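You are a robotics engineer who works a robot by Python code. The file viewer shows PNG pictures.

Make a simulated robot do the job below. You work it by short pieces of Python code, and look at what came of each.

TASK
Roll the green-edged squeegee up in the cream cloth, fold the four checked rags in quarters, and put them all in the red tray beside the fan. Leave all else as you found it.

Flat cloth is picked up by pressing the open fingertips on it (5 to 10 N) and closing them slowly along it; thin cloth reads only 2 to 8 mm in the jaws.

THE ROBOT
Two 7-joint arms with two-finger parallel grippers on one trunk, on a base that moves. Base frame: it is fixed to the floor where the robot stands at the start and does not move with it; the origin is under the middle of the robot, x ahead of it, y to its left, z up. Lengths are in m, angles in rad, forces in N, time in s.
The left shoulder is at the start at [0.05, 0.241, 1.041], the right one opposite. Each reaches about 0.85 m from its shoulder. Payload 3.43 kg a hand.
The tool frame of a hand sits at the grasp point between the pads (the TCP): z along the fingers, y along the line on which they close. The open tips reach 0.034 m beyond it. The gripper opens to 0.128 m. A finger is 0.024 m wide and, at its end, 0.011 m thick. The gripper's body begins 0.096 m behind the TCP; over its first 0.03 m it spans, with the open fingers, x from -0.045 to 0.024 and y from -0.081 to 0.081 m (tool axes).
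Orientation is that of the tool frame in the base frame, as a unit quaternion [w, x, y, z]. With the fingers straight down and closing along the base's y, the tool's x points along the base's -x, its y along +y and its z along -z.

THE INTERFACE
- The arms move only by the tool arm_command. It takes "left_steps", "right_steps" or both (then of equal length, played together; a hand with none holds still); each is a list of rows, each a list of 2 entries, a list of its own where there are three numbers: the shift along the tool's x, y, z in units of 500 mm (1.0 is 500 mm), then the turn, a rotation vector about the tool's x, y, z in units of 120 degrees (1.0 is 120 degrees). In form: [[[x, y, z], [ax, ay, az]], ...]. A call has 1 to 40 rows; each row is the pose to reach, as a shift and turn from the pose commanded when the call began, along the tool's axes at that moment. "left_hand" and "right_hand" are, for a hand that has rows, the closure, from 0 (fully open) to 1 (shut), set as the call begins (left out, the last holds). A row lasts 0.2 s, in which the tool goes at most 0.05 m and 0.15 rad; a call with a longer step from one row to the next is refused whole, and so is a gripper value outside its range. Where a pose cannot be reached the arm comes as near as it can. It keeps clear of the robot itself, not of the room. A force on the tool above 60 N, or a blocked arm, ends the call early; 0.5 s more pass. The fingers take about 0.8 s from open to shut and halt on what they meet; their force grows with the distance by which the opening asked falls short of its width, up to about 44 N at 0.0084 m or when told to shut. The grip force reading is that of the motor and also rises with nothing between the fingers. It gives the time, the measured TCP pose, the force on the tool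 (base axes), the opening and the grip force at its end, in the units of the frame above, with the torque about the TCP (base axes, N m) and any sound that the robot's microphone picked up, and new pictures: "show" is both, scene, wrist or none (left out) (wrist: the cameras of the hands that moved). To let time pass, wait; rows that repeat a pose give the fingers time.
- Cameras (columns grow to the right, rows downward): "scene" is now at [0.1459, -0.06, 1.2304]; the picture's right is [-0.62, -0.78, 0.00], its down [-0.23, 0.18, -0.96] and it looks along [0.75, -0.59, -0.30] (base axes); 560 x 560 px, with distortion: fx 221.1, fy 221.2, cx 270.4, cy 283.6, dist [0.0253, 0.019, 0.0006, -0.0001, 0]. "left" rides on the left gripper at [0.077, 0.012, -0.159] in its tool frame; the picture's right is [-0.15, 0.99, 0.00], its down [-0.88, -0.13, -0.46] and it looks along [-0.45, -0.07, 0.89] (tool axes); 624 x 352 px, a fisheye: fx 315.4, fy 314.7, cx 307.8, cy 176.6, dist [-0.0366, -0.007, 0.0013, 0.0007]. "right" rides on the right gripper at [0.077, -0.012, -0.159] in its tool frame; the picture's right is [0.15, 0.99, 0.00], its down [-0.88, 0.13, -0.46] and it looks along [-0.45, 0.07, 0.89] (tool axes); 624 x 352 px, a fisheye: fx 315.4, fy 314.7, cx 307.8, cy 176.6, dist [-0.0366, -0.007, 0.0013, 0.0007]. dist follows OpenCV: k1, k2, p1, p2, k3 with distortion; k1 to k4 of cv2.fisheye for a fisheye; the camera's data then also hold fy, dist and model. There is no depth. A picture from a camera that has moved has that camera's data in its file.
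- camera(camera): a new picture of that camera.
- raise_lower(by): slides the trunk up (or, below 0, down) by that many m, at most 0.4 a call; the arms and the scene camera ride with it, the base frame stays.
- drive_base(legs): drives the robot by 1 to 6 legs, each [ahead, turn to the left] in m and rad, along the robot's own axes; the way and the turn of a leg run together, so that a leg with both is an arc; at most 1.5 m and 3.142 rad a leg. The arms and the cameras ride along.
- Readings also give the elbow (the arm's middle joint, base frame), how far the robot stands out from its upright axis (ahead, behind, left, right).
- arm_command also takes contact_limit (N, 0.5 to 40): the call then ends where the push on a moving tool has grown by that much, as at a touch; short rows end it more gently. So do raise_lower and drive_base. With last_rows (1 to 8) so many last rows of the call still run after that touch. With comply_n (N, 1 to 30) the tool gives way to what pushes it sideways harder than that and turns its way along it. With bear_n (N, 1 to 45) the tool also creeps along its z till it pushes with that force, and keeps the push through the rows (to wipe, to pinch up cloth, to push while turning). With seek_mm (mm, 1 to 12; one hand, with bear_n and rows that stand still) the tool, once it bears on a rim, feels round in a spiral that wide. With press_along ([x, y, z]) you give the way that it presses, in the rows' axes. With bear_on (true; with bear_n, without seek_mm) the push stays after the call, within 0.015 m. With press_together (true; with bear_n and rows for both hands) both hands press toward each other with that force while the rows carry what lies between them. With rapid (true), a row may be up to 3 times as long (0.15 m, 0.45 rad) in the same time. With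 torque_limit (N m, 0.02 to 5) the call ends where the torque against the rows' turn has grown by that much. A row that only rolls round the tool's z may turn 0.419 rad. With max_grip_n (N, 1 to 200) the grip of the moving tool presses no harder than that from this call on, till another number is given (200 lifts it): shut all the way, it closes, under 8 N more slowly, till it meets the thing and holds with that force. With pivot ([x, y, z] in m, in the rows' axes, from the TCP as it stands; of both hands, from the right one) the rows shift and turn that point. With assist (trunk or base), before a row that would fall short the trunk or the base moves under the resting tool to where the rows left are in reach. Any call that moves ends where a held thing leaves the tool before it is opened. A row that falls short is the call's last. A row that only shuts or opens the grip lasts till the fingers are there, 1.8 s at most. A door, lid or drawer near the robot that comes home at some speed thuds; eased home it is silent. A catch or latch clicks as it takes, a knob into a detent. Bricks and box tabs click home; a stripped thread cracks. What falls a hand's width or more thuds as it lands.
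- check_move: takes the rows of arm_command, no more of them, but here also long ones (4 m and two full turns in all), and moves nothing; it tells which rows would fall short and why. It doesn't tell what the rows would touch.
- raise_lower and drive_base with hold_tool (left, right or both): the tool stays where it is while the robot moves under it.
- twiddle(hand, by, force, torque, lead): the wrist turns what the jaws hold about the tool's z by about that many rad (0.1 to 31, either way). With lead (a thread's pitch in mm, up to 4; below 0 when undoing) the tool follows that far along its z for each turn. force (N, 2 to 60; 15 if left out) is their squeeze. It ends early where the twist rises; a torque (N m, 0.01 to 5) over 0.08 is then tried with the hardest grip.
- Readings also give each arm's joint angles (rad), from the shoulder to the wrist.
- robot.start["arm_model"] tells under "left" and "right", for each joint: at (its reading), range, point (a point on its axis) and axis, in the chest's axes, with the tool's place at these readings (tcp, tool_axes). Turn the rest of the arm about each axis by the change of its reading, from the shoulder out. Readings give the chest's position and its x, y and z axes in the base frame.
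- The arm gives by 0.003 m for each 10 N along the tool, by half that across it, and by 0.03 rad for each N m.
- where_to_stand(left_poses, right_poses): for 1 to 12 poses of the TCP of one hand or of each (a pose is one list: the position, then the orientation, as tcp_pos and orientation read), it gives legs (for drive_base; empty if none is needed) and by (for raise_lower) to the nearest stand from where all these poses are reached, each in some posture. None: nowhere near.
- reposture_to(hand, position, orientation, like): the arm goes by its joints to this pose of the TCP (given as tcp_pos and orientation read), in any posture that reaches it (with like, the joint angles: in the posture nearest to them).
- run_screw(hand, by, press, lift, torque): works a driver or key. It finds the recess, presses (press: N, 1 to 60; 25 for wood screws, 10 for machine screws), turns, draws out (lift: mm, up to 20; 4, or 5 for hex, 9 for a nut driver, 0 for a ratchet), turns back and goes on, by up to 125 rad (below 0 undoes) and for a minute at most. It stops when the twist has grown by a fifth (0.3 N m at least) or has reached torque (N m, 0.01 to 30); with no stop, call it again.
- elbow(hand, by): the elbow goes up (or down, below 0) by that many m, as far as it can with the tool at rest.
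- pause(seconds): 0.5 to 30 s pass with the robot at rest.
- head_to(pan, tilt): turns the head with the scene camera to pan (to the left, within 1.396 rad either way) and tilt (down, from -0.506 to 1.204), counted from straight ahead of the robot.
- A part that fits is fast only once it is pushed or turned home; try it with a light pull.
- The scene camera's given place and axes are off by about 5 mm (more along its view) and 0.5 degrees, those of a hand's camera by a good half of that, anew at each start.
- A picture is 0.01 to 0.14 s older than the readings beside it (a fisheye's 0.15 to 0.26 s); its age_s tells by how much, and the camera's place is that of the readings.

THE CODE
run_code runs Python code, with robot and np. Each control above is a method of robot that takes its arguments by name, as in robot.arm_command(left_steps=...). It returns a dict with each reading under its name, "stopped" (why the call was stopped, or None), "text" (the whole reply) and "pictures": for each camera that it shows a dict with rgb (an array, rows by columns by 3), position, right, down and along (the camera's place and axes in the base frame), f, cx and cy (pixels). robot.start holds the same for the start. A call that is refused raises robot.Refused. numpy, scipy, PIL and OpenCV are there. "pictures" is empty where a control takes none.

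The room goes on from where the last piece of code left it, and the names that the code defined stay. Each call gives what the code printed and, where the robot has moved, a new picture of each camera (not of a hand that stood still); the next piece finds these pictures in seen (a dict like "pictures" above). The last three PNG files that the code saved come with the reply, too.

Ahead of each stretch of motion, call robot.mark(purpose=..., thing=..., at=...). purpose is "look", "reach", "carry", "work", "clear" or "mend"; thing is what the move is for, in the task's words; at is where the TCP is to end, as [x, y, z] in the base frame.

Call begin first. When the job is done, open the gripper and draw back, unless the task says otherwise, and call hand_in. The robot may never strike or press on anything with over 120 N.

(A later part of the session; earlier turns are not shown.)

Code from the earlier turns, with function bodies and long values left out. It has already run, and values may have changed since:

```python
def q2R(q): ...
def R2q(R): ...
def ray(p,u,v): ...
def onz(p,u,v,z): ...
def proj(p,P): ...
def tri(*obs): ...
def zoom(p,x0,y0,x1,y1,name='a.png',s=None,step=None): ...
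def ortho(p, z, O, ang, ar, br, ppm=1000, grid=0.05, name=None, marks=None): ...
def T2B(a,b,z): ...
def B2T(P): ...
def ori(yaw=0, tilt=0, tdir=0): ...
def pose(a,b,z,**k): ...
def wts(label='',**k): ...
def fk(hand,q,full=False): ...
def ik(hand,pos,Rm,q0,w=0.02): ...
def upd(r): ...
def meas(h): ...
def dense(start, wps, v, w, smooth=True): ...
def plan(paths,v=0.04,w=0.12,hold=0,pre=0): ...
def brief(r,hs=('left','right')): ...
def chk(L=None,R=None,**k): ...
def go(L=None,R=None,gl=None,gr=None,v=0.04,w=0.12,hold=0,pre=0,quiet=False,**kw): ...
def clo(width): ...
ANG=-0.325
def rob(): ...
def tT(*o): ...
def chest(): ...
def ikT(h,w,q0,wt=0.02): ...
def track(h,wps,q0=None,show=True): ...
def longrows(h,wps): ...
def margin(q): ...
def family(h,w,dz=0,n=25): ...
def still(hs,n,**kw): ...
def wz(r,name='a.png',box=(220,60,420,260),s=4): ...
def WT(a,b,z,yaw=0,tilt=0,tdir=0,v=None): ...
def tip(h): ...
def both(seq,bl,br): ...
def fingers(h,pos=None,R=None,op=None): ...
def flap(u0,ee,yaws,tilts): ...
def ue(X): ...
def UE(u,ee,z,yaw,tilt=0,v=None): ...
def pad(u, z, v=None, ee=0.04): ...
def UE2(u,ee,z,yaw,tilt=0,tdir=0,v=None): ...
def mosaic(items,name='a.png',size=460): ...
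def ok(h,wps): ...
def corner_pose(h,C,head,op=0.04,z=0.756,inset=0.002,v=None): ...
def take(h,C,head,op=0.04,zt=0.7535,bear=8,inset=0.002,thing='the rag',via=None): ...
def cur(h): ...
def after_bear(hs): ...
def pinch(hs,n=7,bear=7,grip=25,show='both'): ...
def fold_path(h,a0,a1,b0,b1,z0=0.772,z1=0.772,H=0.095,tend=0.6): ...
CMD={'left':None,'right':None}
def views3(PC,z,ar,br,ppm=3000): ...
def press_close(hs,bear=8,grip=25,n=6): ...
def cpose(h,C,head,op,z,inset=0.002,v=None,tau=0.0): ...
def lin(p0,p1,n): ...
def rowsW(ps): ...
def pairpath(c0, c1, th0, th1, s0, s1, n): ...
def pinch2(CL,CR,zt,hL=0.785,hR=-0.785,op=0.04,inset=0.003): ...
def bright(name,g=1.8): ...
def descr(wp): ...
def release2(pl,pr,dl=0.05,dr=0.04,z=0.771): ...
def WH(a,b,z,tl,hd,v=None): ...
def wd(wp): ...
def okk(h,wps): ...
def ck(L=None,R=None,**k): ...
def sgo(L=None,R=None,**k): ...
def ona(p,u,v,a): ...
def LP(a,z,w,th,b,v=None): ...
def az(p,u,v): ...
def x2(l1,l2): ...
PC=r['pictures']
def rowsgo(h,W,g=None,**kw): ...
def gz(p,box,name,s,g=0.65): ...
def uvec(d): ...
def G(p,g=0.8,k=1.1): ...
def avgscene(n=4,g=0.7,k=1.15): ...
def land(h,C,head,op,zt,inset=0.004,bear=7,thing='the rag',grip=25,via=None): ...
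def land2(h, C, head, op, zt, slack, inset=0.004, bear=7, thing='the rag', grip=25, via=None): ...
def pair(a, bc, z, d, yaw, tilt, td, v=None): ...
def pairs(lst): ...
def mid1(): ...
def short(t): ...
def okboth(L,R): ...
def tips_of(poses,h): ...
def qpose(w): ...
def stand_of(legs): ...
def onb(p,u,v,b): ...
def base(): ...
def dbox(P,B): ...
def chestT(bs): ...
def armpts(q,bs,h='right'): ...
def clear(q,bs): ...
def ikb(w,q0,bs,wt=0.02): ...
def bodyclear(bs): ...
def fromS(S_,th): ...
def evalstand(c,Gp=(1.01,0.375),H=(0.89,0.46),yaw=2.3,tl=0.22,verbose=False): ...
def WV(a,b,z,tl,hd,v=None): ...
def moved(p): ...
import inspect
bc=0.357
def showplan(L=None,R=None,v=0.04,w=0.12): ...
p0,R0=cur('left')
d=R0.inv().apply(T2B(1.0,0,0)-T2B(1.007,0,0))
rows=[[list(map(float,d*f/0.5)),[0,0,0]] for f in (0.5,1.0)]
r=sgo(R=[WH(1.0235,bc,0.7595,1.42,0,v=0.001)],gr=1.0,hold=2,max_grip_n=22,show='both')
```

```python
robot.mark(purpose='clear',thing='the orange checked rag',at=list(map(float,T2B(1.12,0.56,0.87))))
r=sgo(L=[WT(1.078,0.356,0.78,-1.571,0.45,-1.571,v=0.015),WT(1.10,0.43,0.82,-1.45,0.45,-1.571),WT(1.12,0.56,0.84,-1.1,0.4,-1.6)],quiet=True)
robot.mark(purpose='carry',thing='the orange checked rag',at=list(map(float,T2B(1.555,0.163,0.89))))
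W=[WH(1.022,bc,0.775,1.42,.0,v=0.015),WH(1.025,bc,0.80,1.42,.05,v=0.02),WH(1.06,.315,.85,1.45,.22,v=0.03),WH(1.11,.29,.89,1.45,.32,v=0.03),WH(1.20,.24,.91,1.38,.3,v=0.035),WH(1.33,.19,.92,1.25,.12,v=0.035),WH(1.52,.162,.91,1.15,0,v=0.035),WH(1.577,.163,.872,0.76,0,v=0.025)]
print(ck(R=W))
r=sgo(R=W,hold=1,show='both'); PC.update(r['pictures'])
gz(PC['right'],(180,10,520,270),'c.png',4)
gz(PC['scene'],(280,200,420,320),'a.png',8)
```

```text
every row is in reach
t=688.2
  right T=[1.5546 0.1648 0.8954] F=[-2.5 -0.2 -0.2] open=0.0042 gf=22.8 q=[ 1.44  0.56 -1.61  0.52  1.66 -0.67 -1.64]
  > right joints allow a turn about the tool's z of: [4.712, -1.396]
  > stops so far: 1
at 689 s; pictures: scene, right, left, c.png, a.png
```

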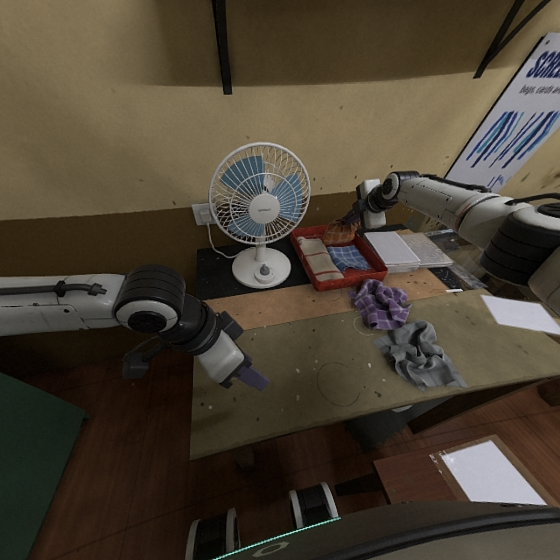

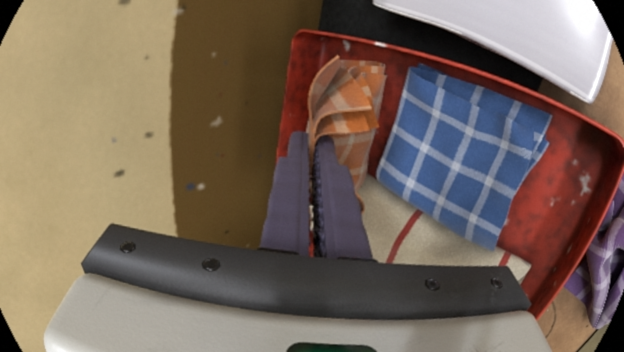

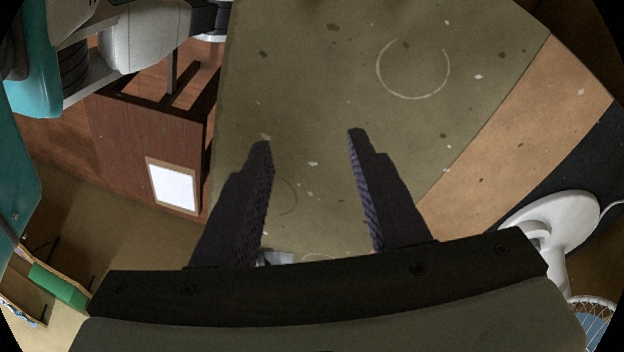

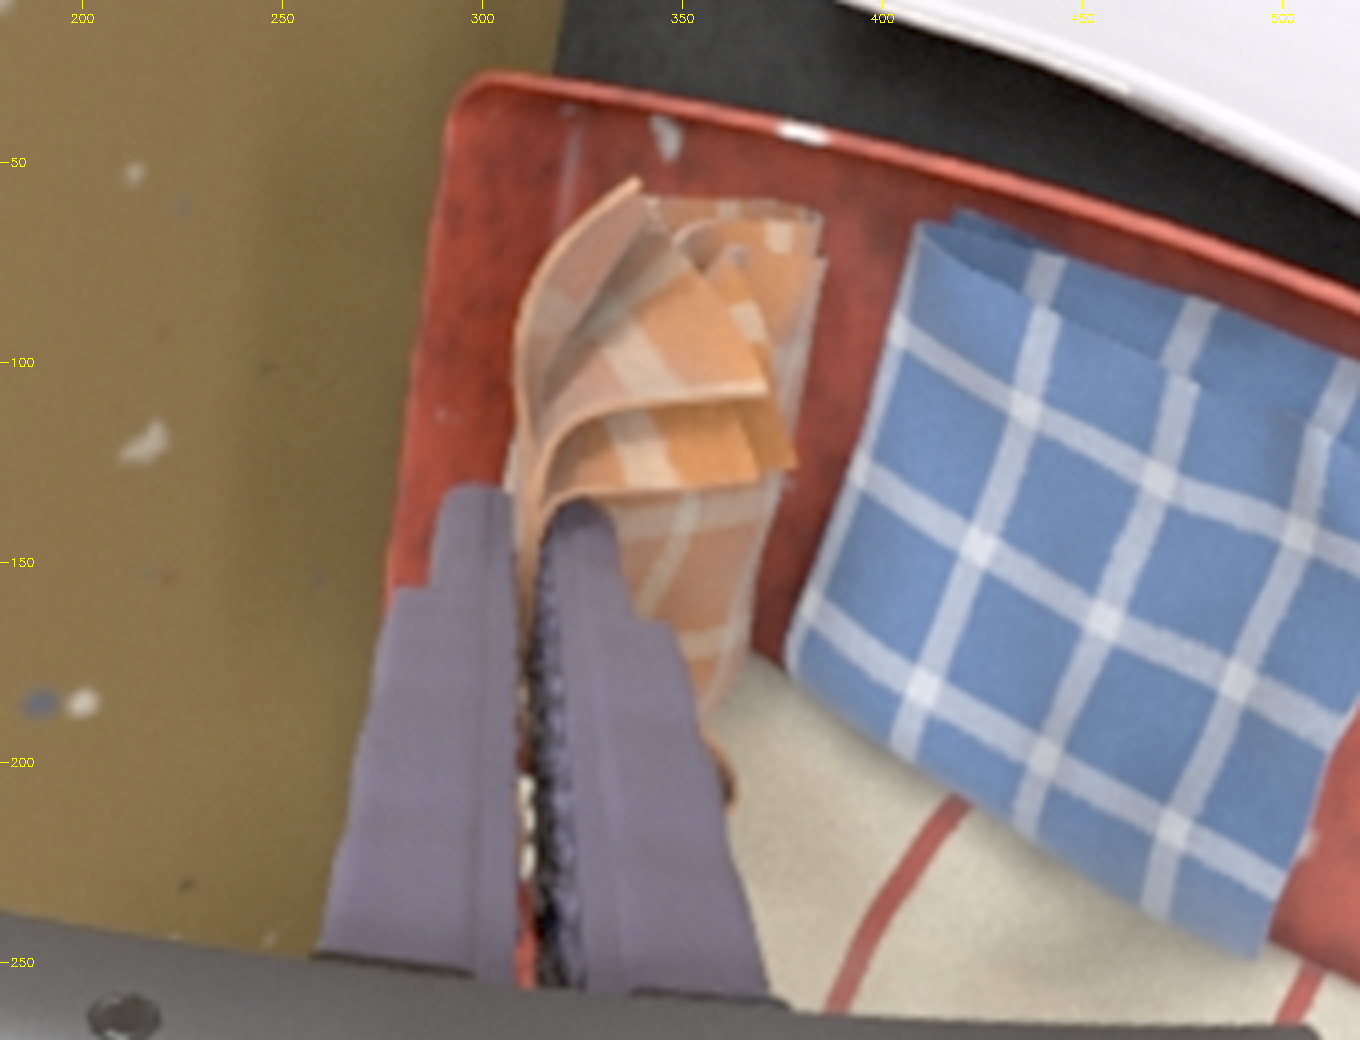

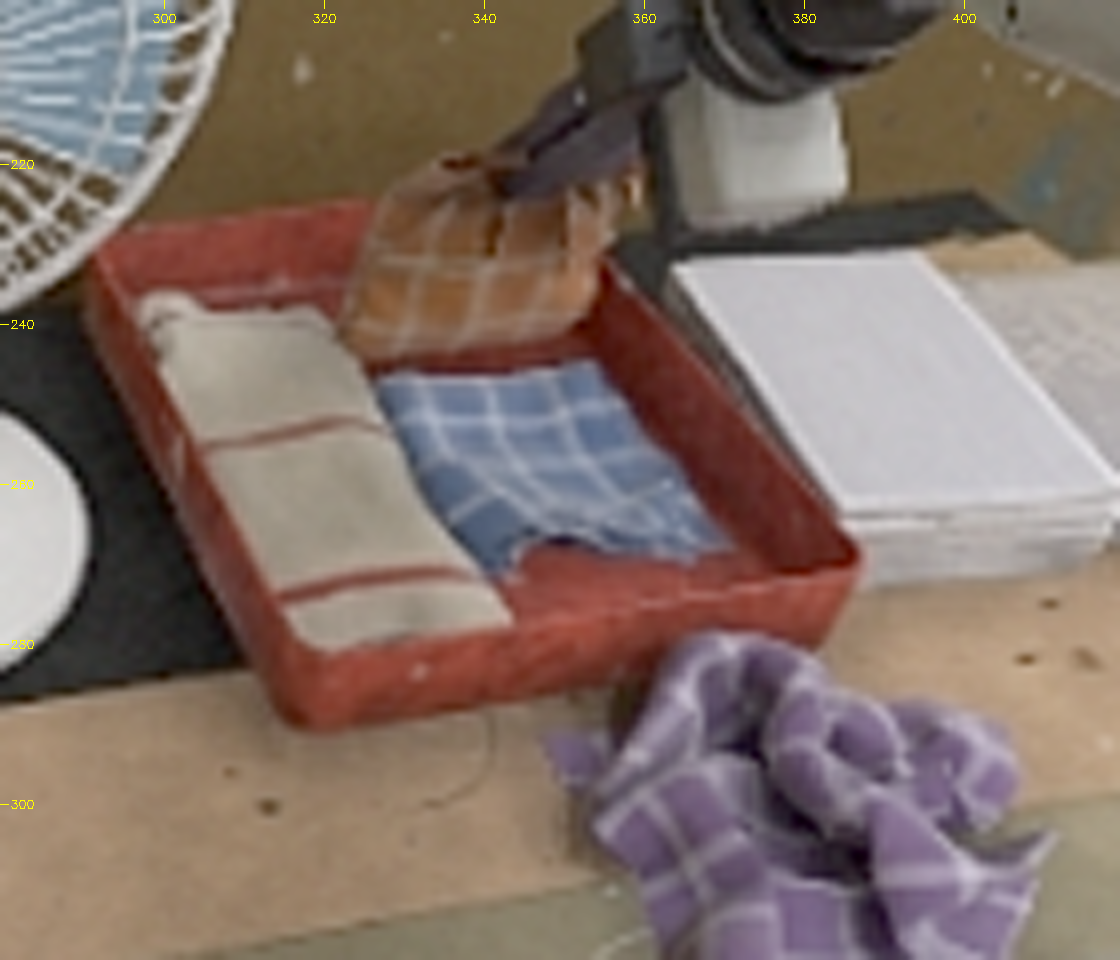

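```python
S=avgscene()
print(tip('right'))
print(tT((S,354,239),(PC['right'],385,66)))
print(tT((S,324,243),(PC['right'],358,190)))
for z in (0.765,0.775,0.785):
    print(z,np.round(B2T(onz(PC['right'],384,70,z)),3),np.round(B2T(onz(PC['right'],373,130,z)),3),np.round(B2T(onz(S,340,242.5,z)),3))
ortho(G(PC['right'],0.9,1.0),0.762,(0,0),ANG,(1.36,1.70),(0.06,0.36),ppm=2800,grid=0.02,name='c.png')
```

```text
[1.5779 0.1648 0.8707]
(array([1.5758, 0.1031, 0.7911]), [0.004, 0.004])
(array([1.5788, 0.222 , 0.7861]), [0.0013, 0.0013])
0.765 [1.594 0.111 0.765] [1.592 0.17  0.765] [1.594 0.144 0.765]
0.775 [1.589 0.11  0.775] [1.586 0.166 0.775] [1.581 0.152 0.775]
0.785 [1.583 0.109 0.785] [1.581 0.163 0.785] [1.568 0.16  0.785]
at 689 s; pictures: c.png
```

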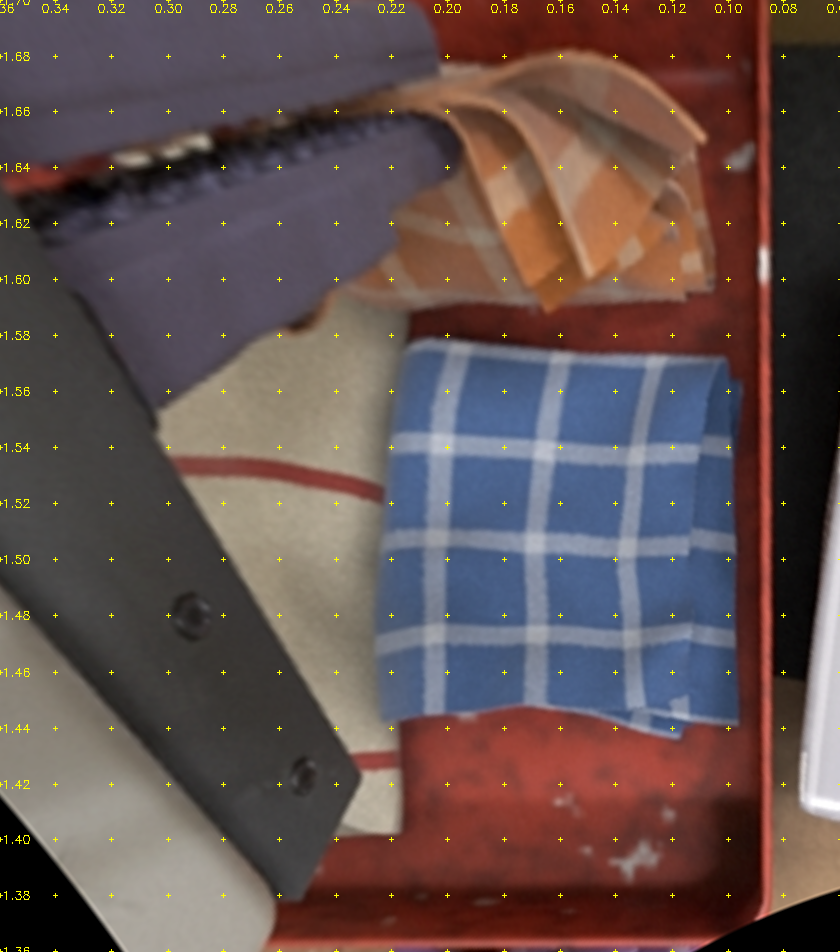

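```python
robot.mark(purpose='carry',thing='the orange checked rag',at=list(map(float,T2B(1.46,0.163,0.84))))
h_=0.007; b1=0.162
W=[WH(1.575,b1,.851+h_,.76,0),WH(1.574,b1,.846+h_,.76,0),WH(1.573,b1,.843+h_,.76,0),WH(1.513,b1,.833+h_,.76,0),WH(1.483,b1,.808+h_,.76,0),WH(1.483,b1,.808+h_,.76,0)]
r=rowsgo('right',W,rapid=True,show='both'); PC.update(r['pictures'])
PC['right']=robot.camera(camera='right')['pictures']['right']
S=avgscene()
gz(PC['right'],(180,10,520,270),'c.png',4)
zoom(S,280,200,420,320,'a.png',8)
ortho(G(PC['right'],0.9,1.0),0.768,(0,0),ANG,(1.36,1.70),(0.06,0.36),ppm=2800,grid=0.02,name='b.png')
```

```text
t=690.7
  right T=[1.4599 0.1633 0.8392] F=[-0.9 -0.9 -2.2] open=0.0042 gf=22.6 q=[ 1.44  0.93 -1.82  1.22  1.23 -0.51 -1.03]
  > right joints allow a turn about the tool's z of: [4.189, -2.094]
  > stops so far: 1
at 691 s; pictures: scene, right, c.png, a.png, b.png
```

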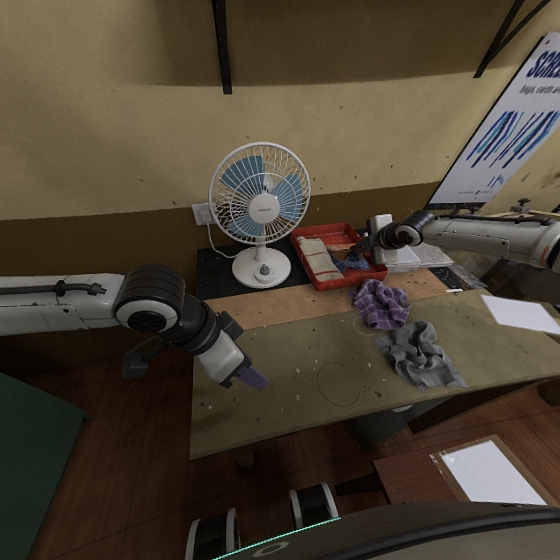

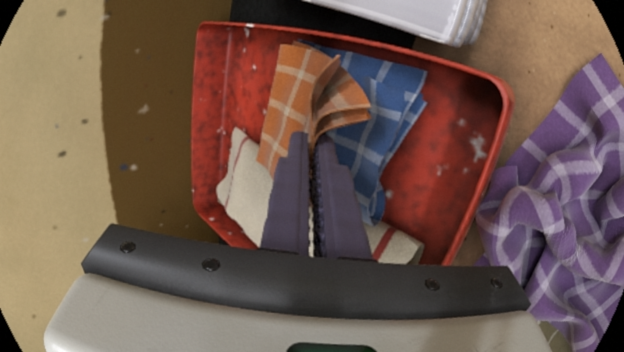

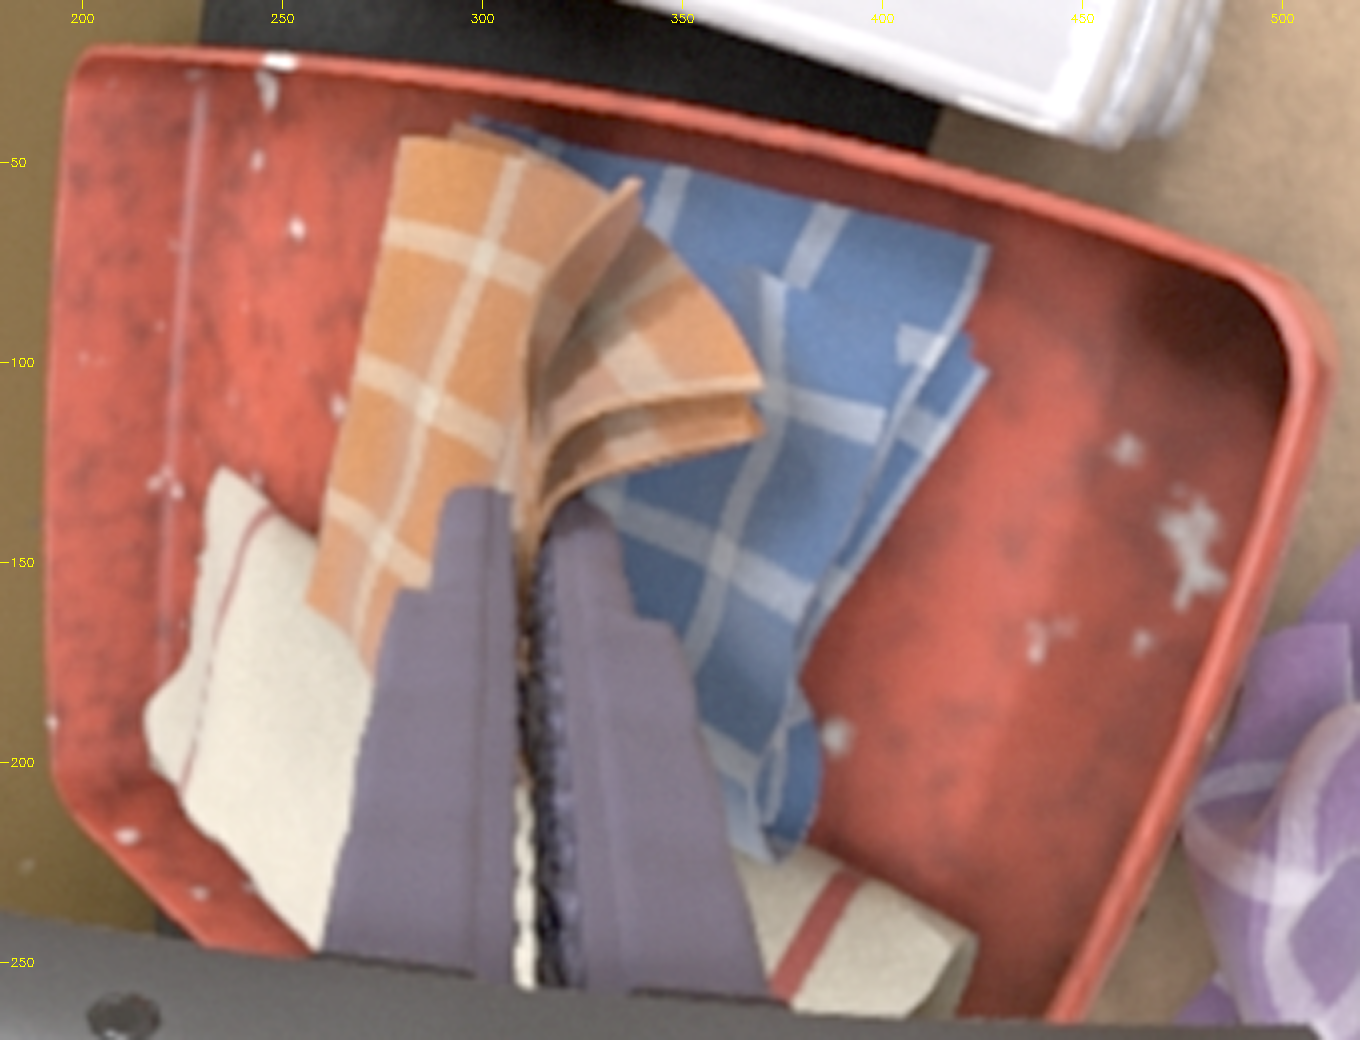

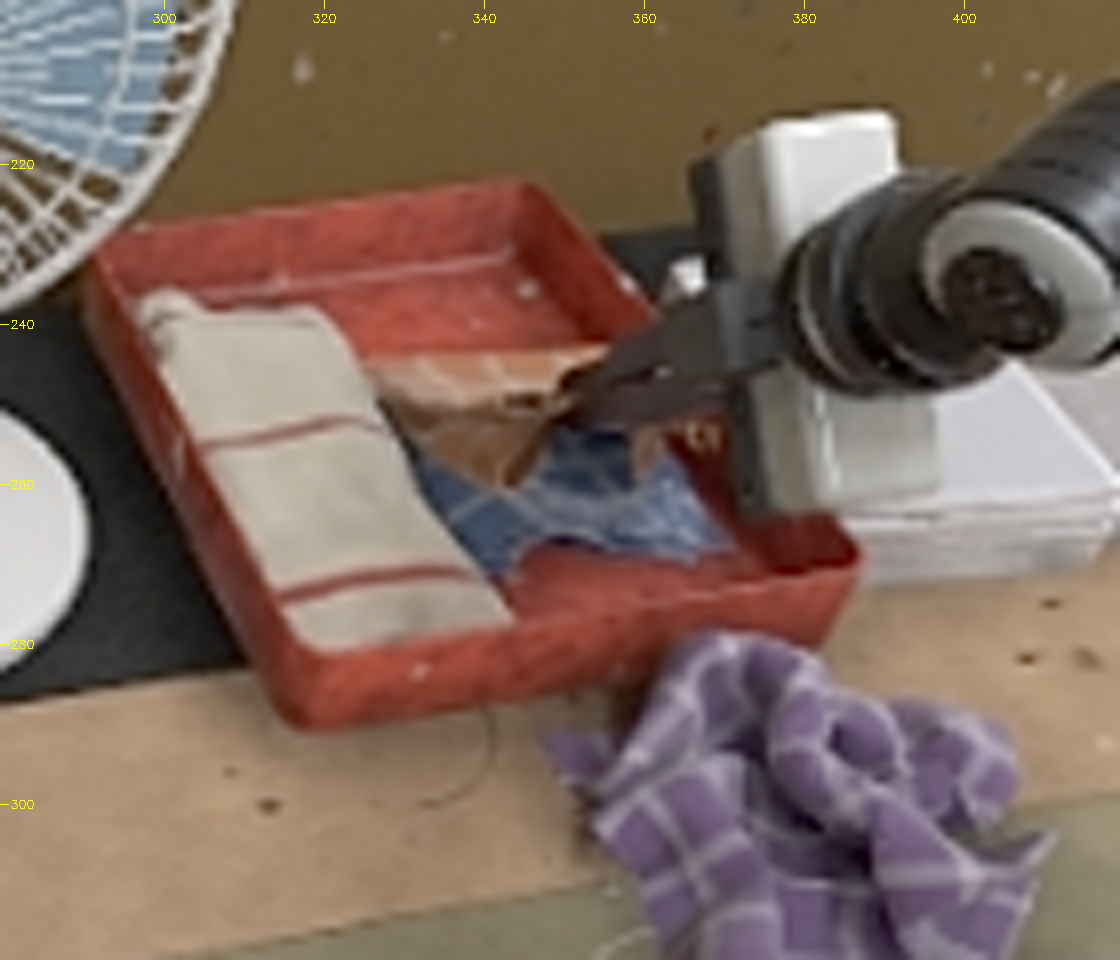

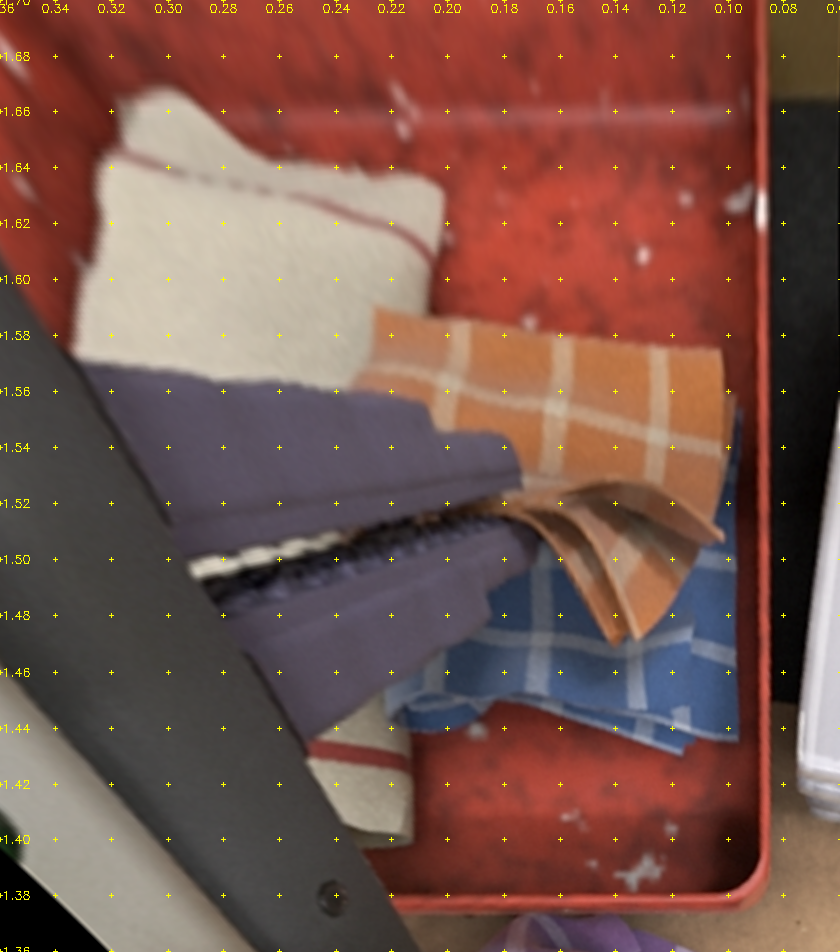

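```python
print(tT((S,360,259),(PC['right'],369,112)))
W=[WH(1.478,.161,.790+h_,.8,0,v=0.012),WH(1.492,.165,.781+h_,.82,0,v=0.01),WH(1.508,.167,.776+h_,.82,0,v=0.01)]
r=sgo(R=W,hold=1,show='both'); PC.update(r['pictures'])
S=avgscene()
gz(PC['right'],(180,10,520,270),'c.png',4)
zoom(S,280,200,420,320,'a.png',8)
ortho(G(PC['right'],0.9,1.0),0.768,(0,0),ANG,(1.36,1.70),(0.06,0.36),ppm=2800,grid=0.02,name='b.png')
```

```text
(array([1.4615, 0.1326, 0.7845]), [0.0004, 0.0004])
t=692.7
  right T=[1.4836 0.1676 0.8054] F=[-1.4 -1.3  0.2] open=0.0042 gf=22.3 q=[ 1.36  0.83 -1.85  1.06  1.18 -0.35 -0.98]
  > right joints allow a turn about the tool's z of: [6.283, -2.618]
  > stops so far: 1
at 695 s; pictures: scene, right, c.png, a.png, b.png
```

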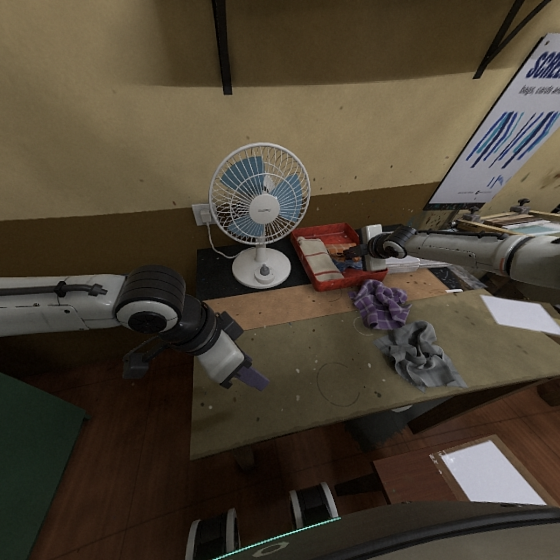

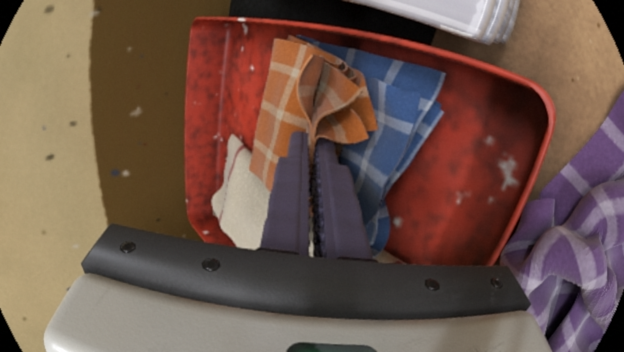

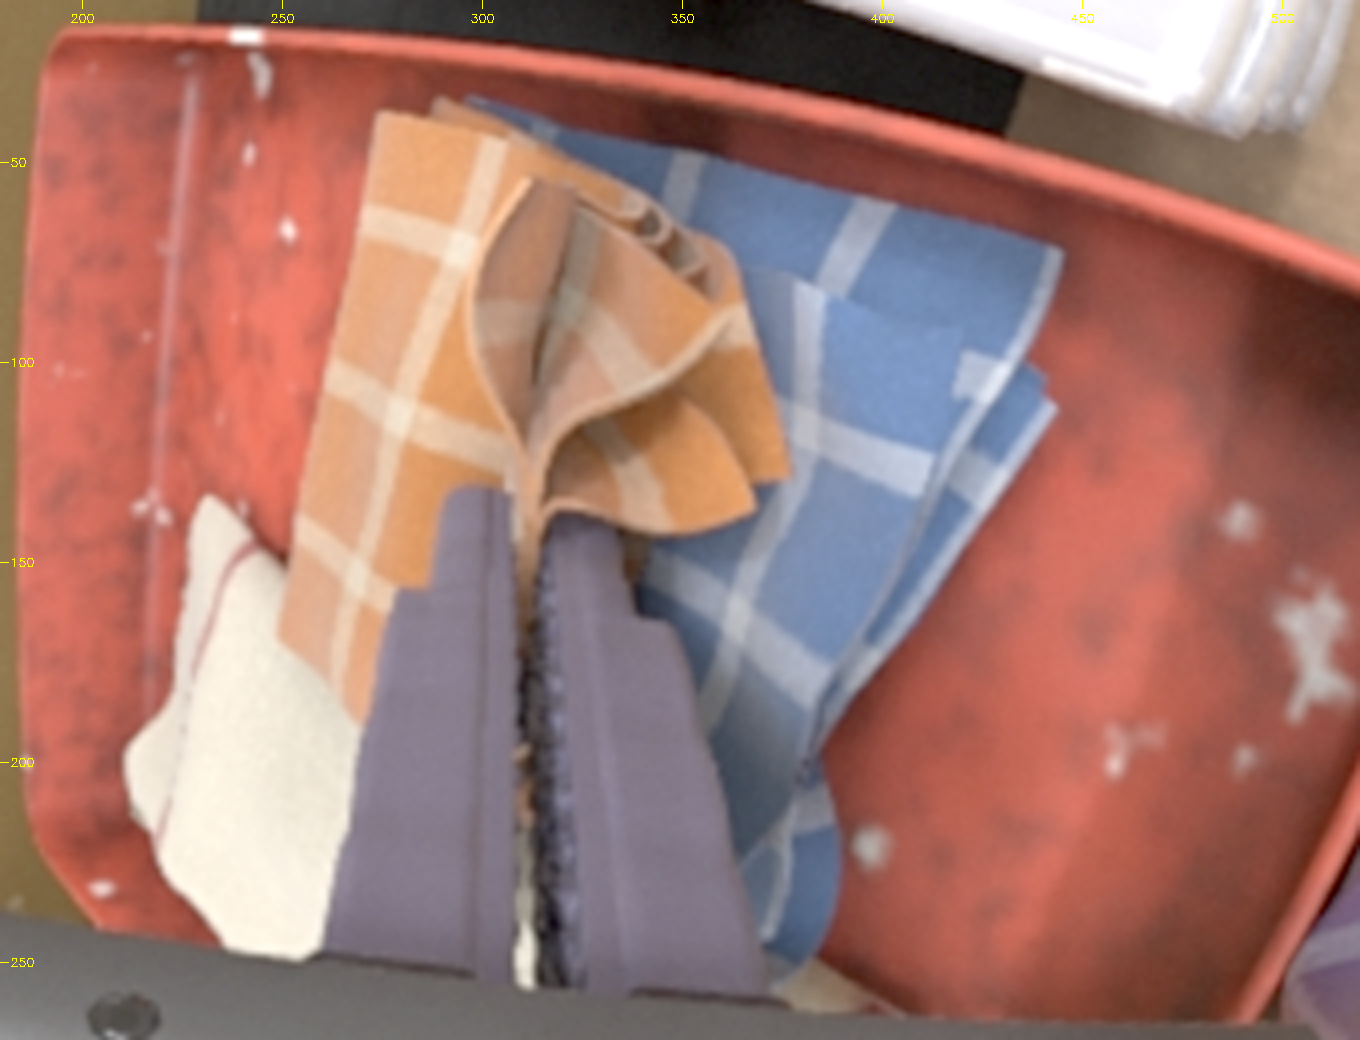

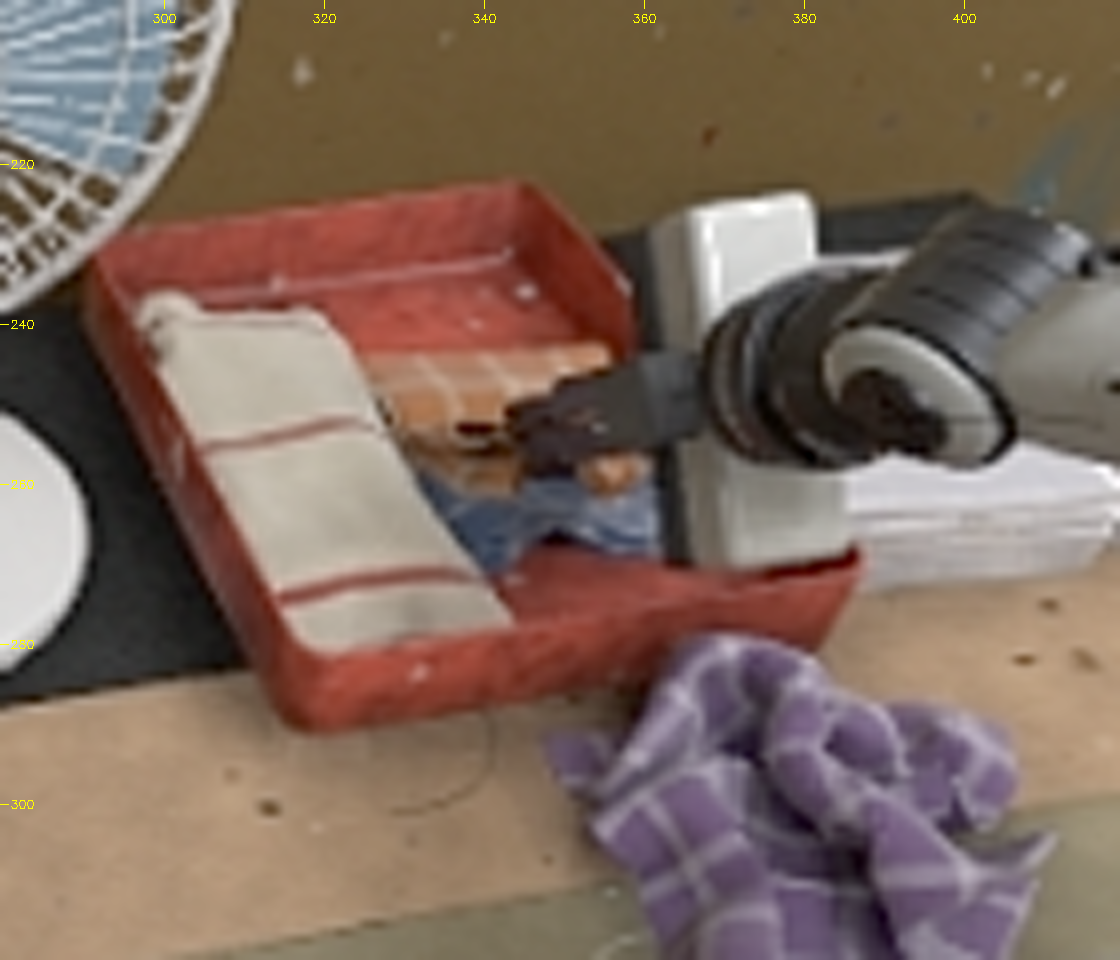

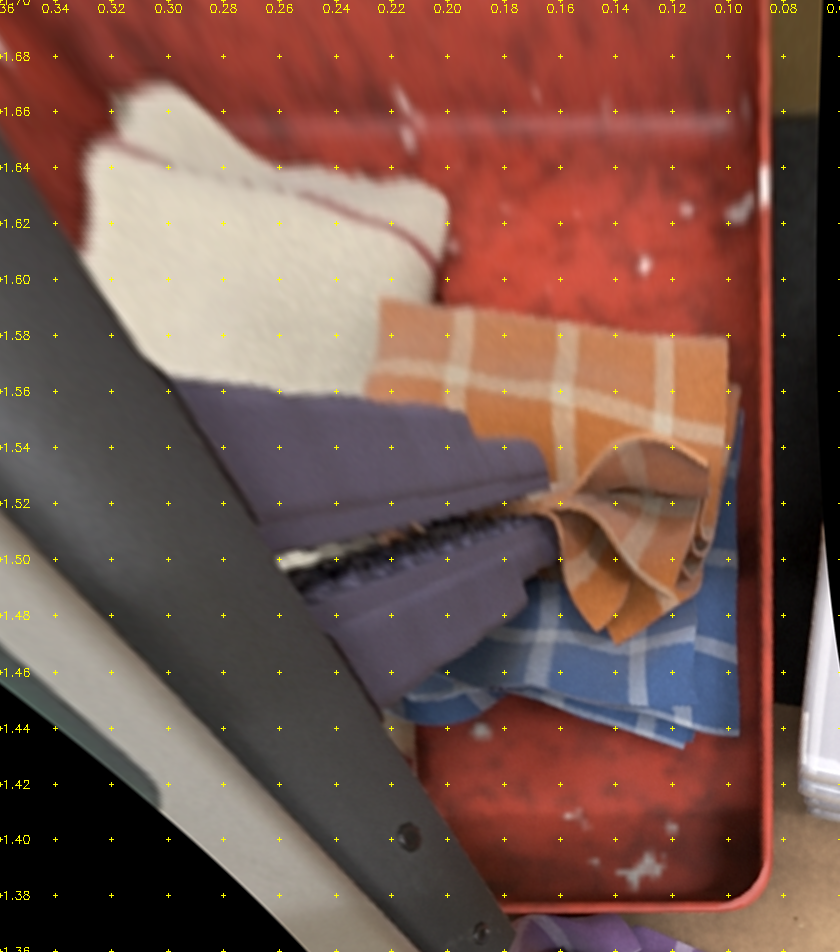

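```python
W=[WH(1.482,.164,.7725+h_,.74,0,v=0.01)]
r=sgo(R=W,hold=1,show='both'); PC.update(r['pictures'])
S=avgscene()
gz(PC['right'],(180,10,520,270),'c.png',4)
zoom(S,280,200,420,320,'a.png',8)
ortho(G(PC['right'],0.9,1.0),0.768,(0,0),ANG,(1.36,1.70),(0.06,0.36),ppm=2800,grid=0.02,name='b.png')
```

```text
t=695.6
  right T=[1.4586 0.1642 0.8036] F=[ 0.4  0.4 -1.4] open=0.0042 gf=22.6 q=[ 1.4   0.89 -1.86  1.14  1.25 -0.44 -1.03]
  > right joints allow a turn about the tool's z of: [4.363, -2.269]
  > stops so far: 1
at 697 s; pictures: scene, right, c.png, a.png, b.png
```

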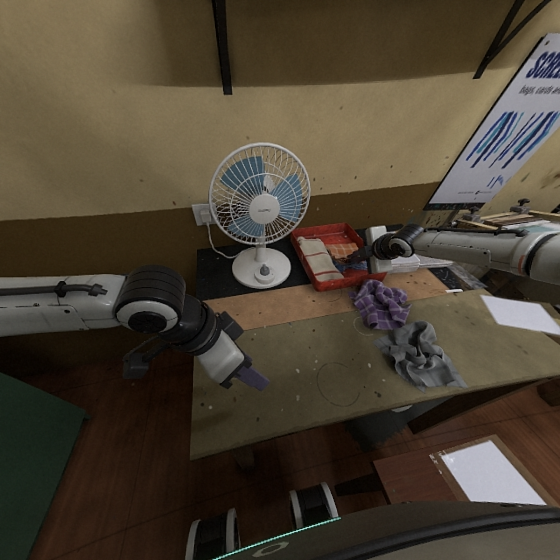

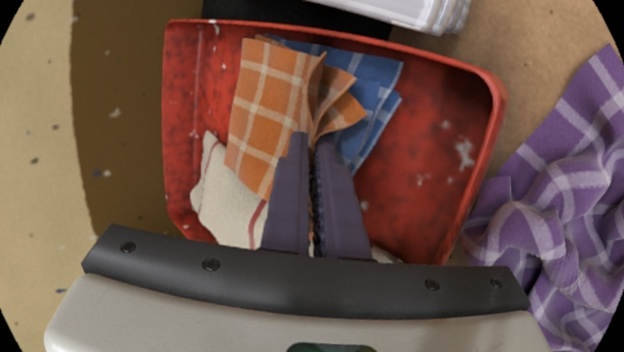

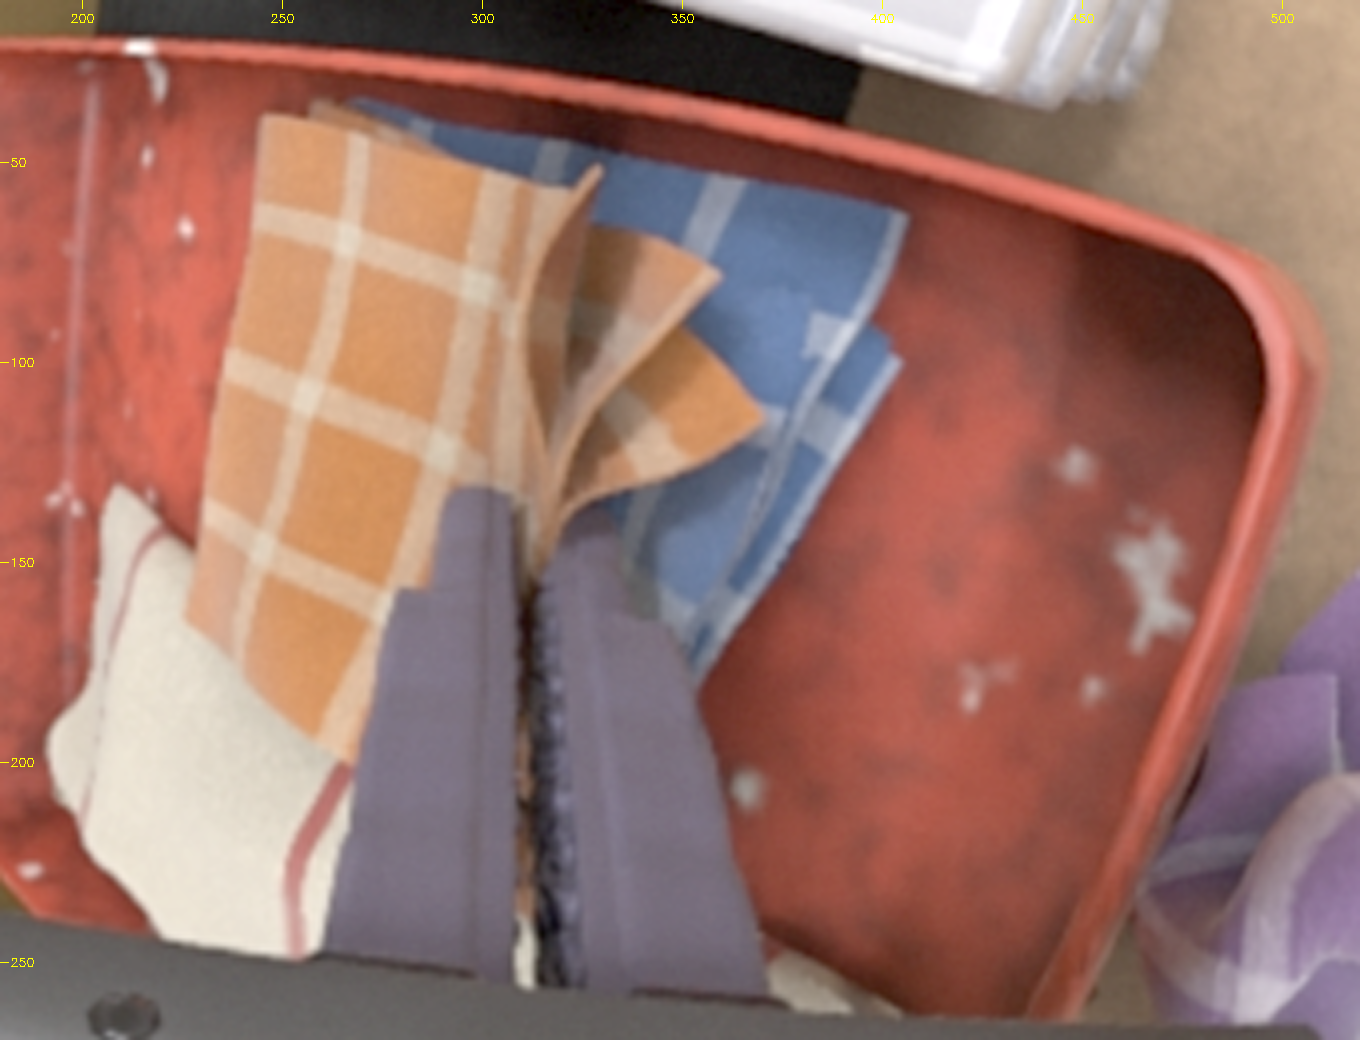

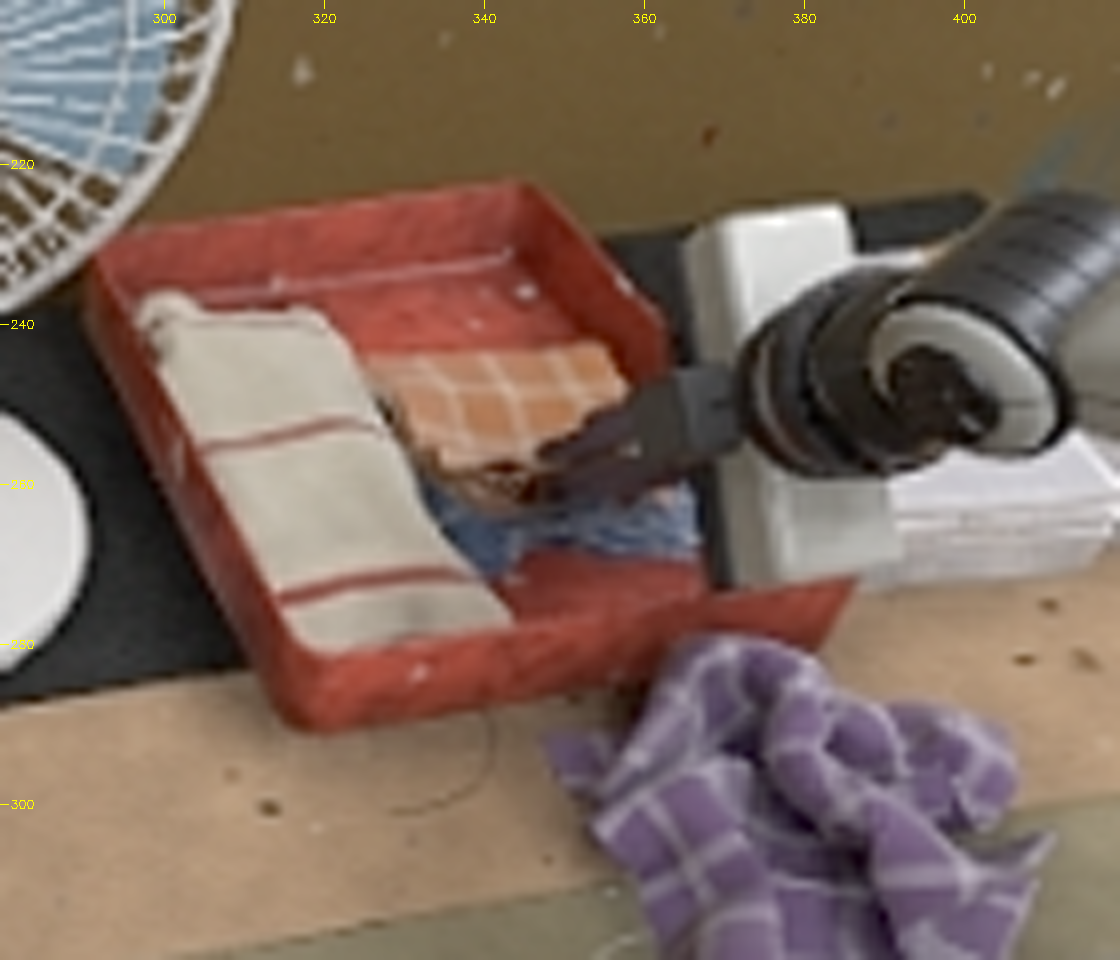

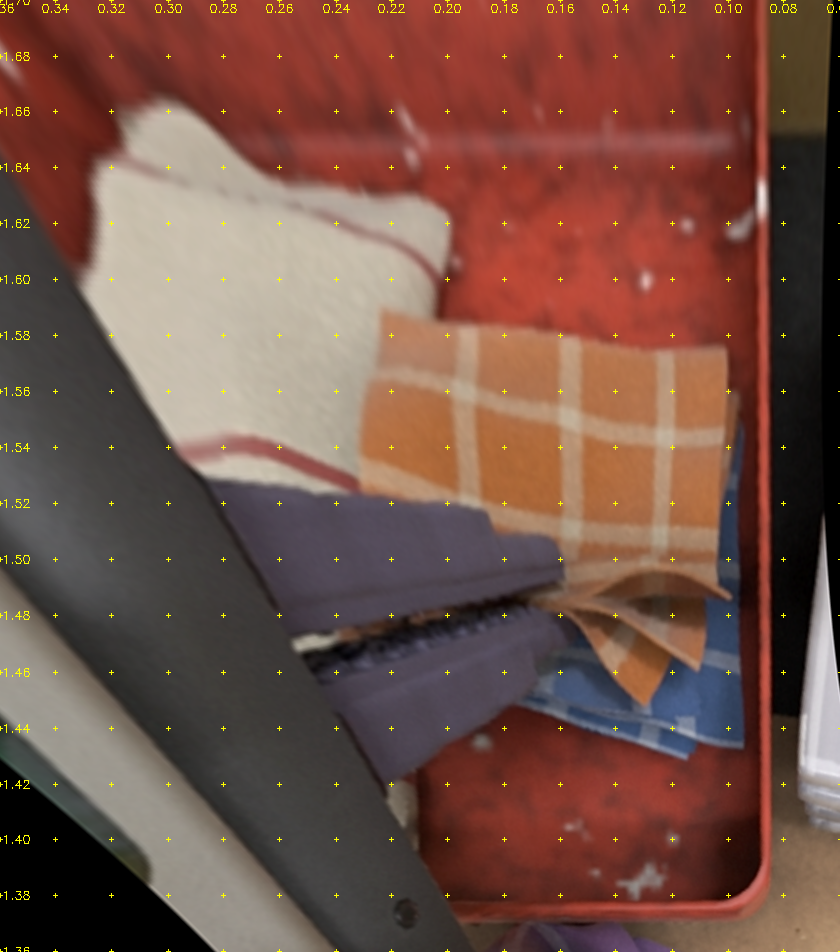

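```python
robot.mark(purpose='clear',thing='the orange checked rag',at=list(map(float,T2B(1.385,0.18,0.90))))
W=[WH(1.480,.164,.7745+h_,.72,0,v=0.004),WH(1.457,.164,.7765+h_,.64,0,v=0.01),WH(1.44,.164,.783+h_,.58,0,v=0.012),WH(1.423,.166,.82,.55,0,v=0.025),WH(1.40,.18,.87,.45,0,v=0.03)]
r=sgo(R=W,gr=clo(0.015),pre=2,hold=1,max_grip_n=200,show='both'); PC.update(r['pictures'])
S=avgscene()
gz(PC['right'],(120,10,520,270),'c.png',3)
zoom(S,280,200,420,320,'a.png',8)
ortho(G(PC['right'],0.9,1.0),0.768,(0,0),ANG,(1.36,1.70),(0.06,0.36),ppm=2800,grid=0.02,name='b.png')
```

```text
t=704.5
  right T=[1.3857 0.1806 0.9005] F=[-0.9 -1.7 -0.4] open=0.0152 gf=0.0 q=[ 1.69  1.02 -1.84  1.43  1.46 -1.   -1.12]
  > right joints allow a turn about the tool's z of: [4.014, -1.745]
  > stops so far: 1
at 704 s; pictures: scene, right, c.png, a.png, b.png
```

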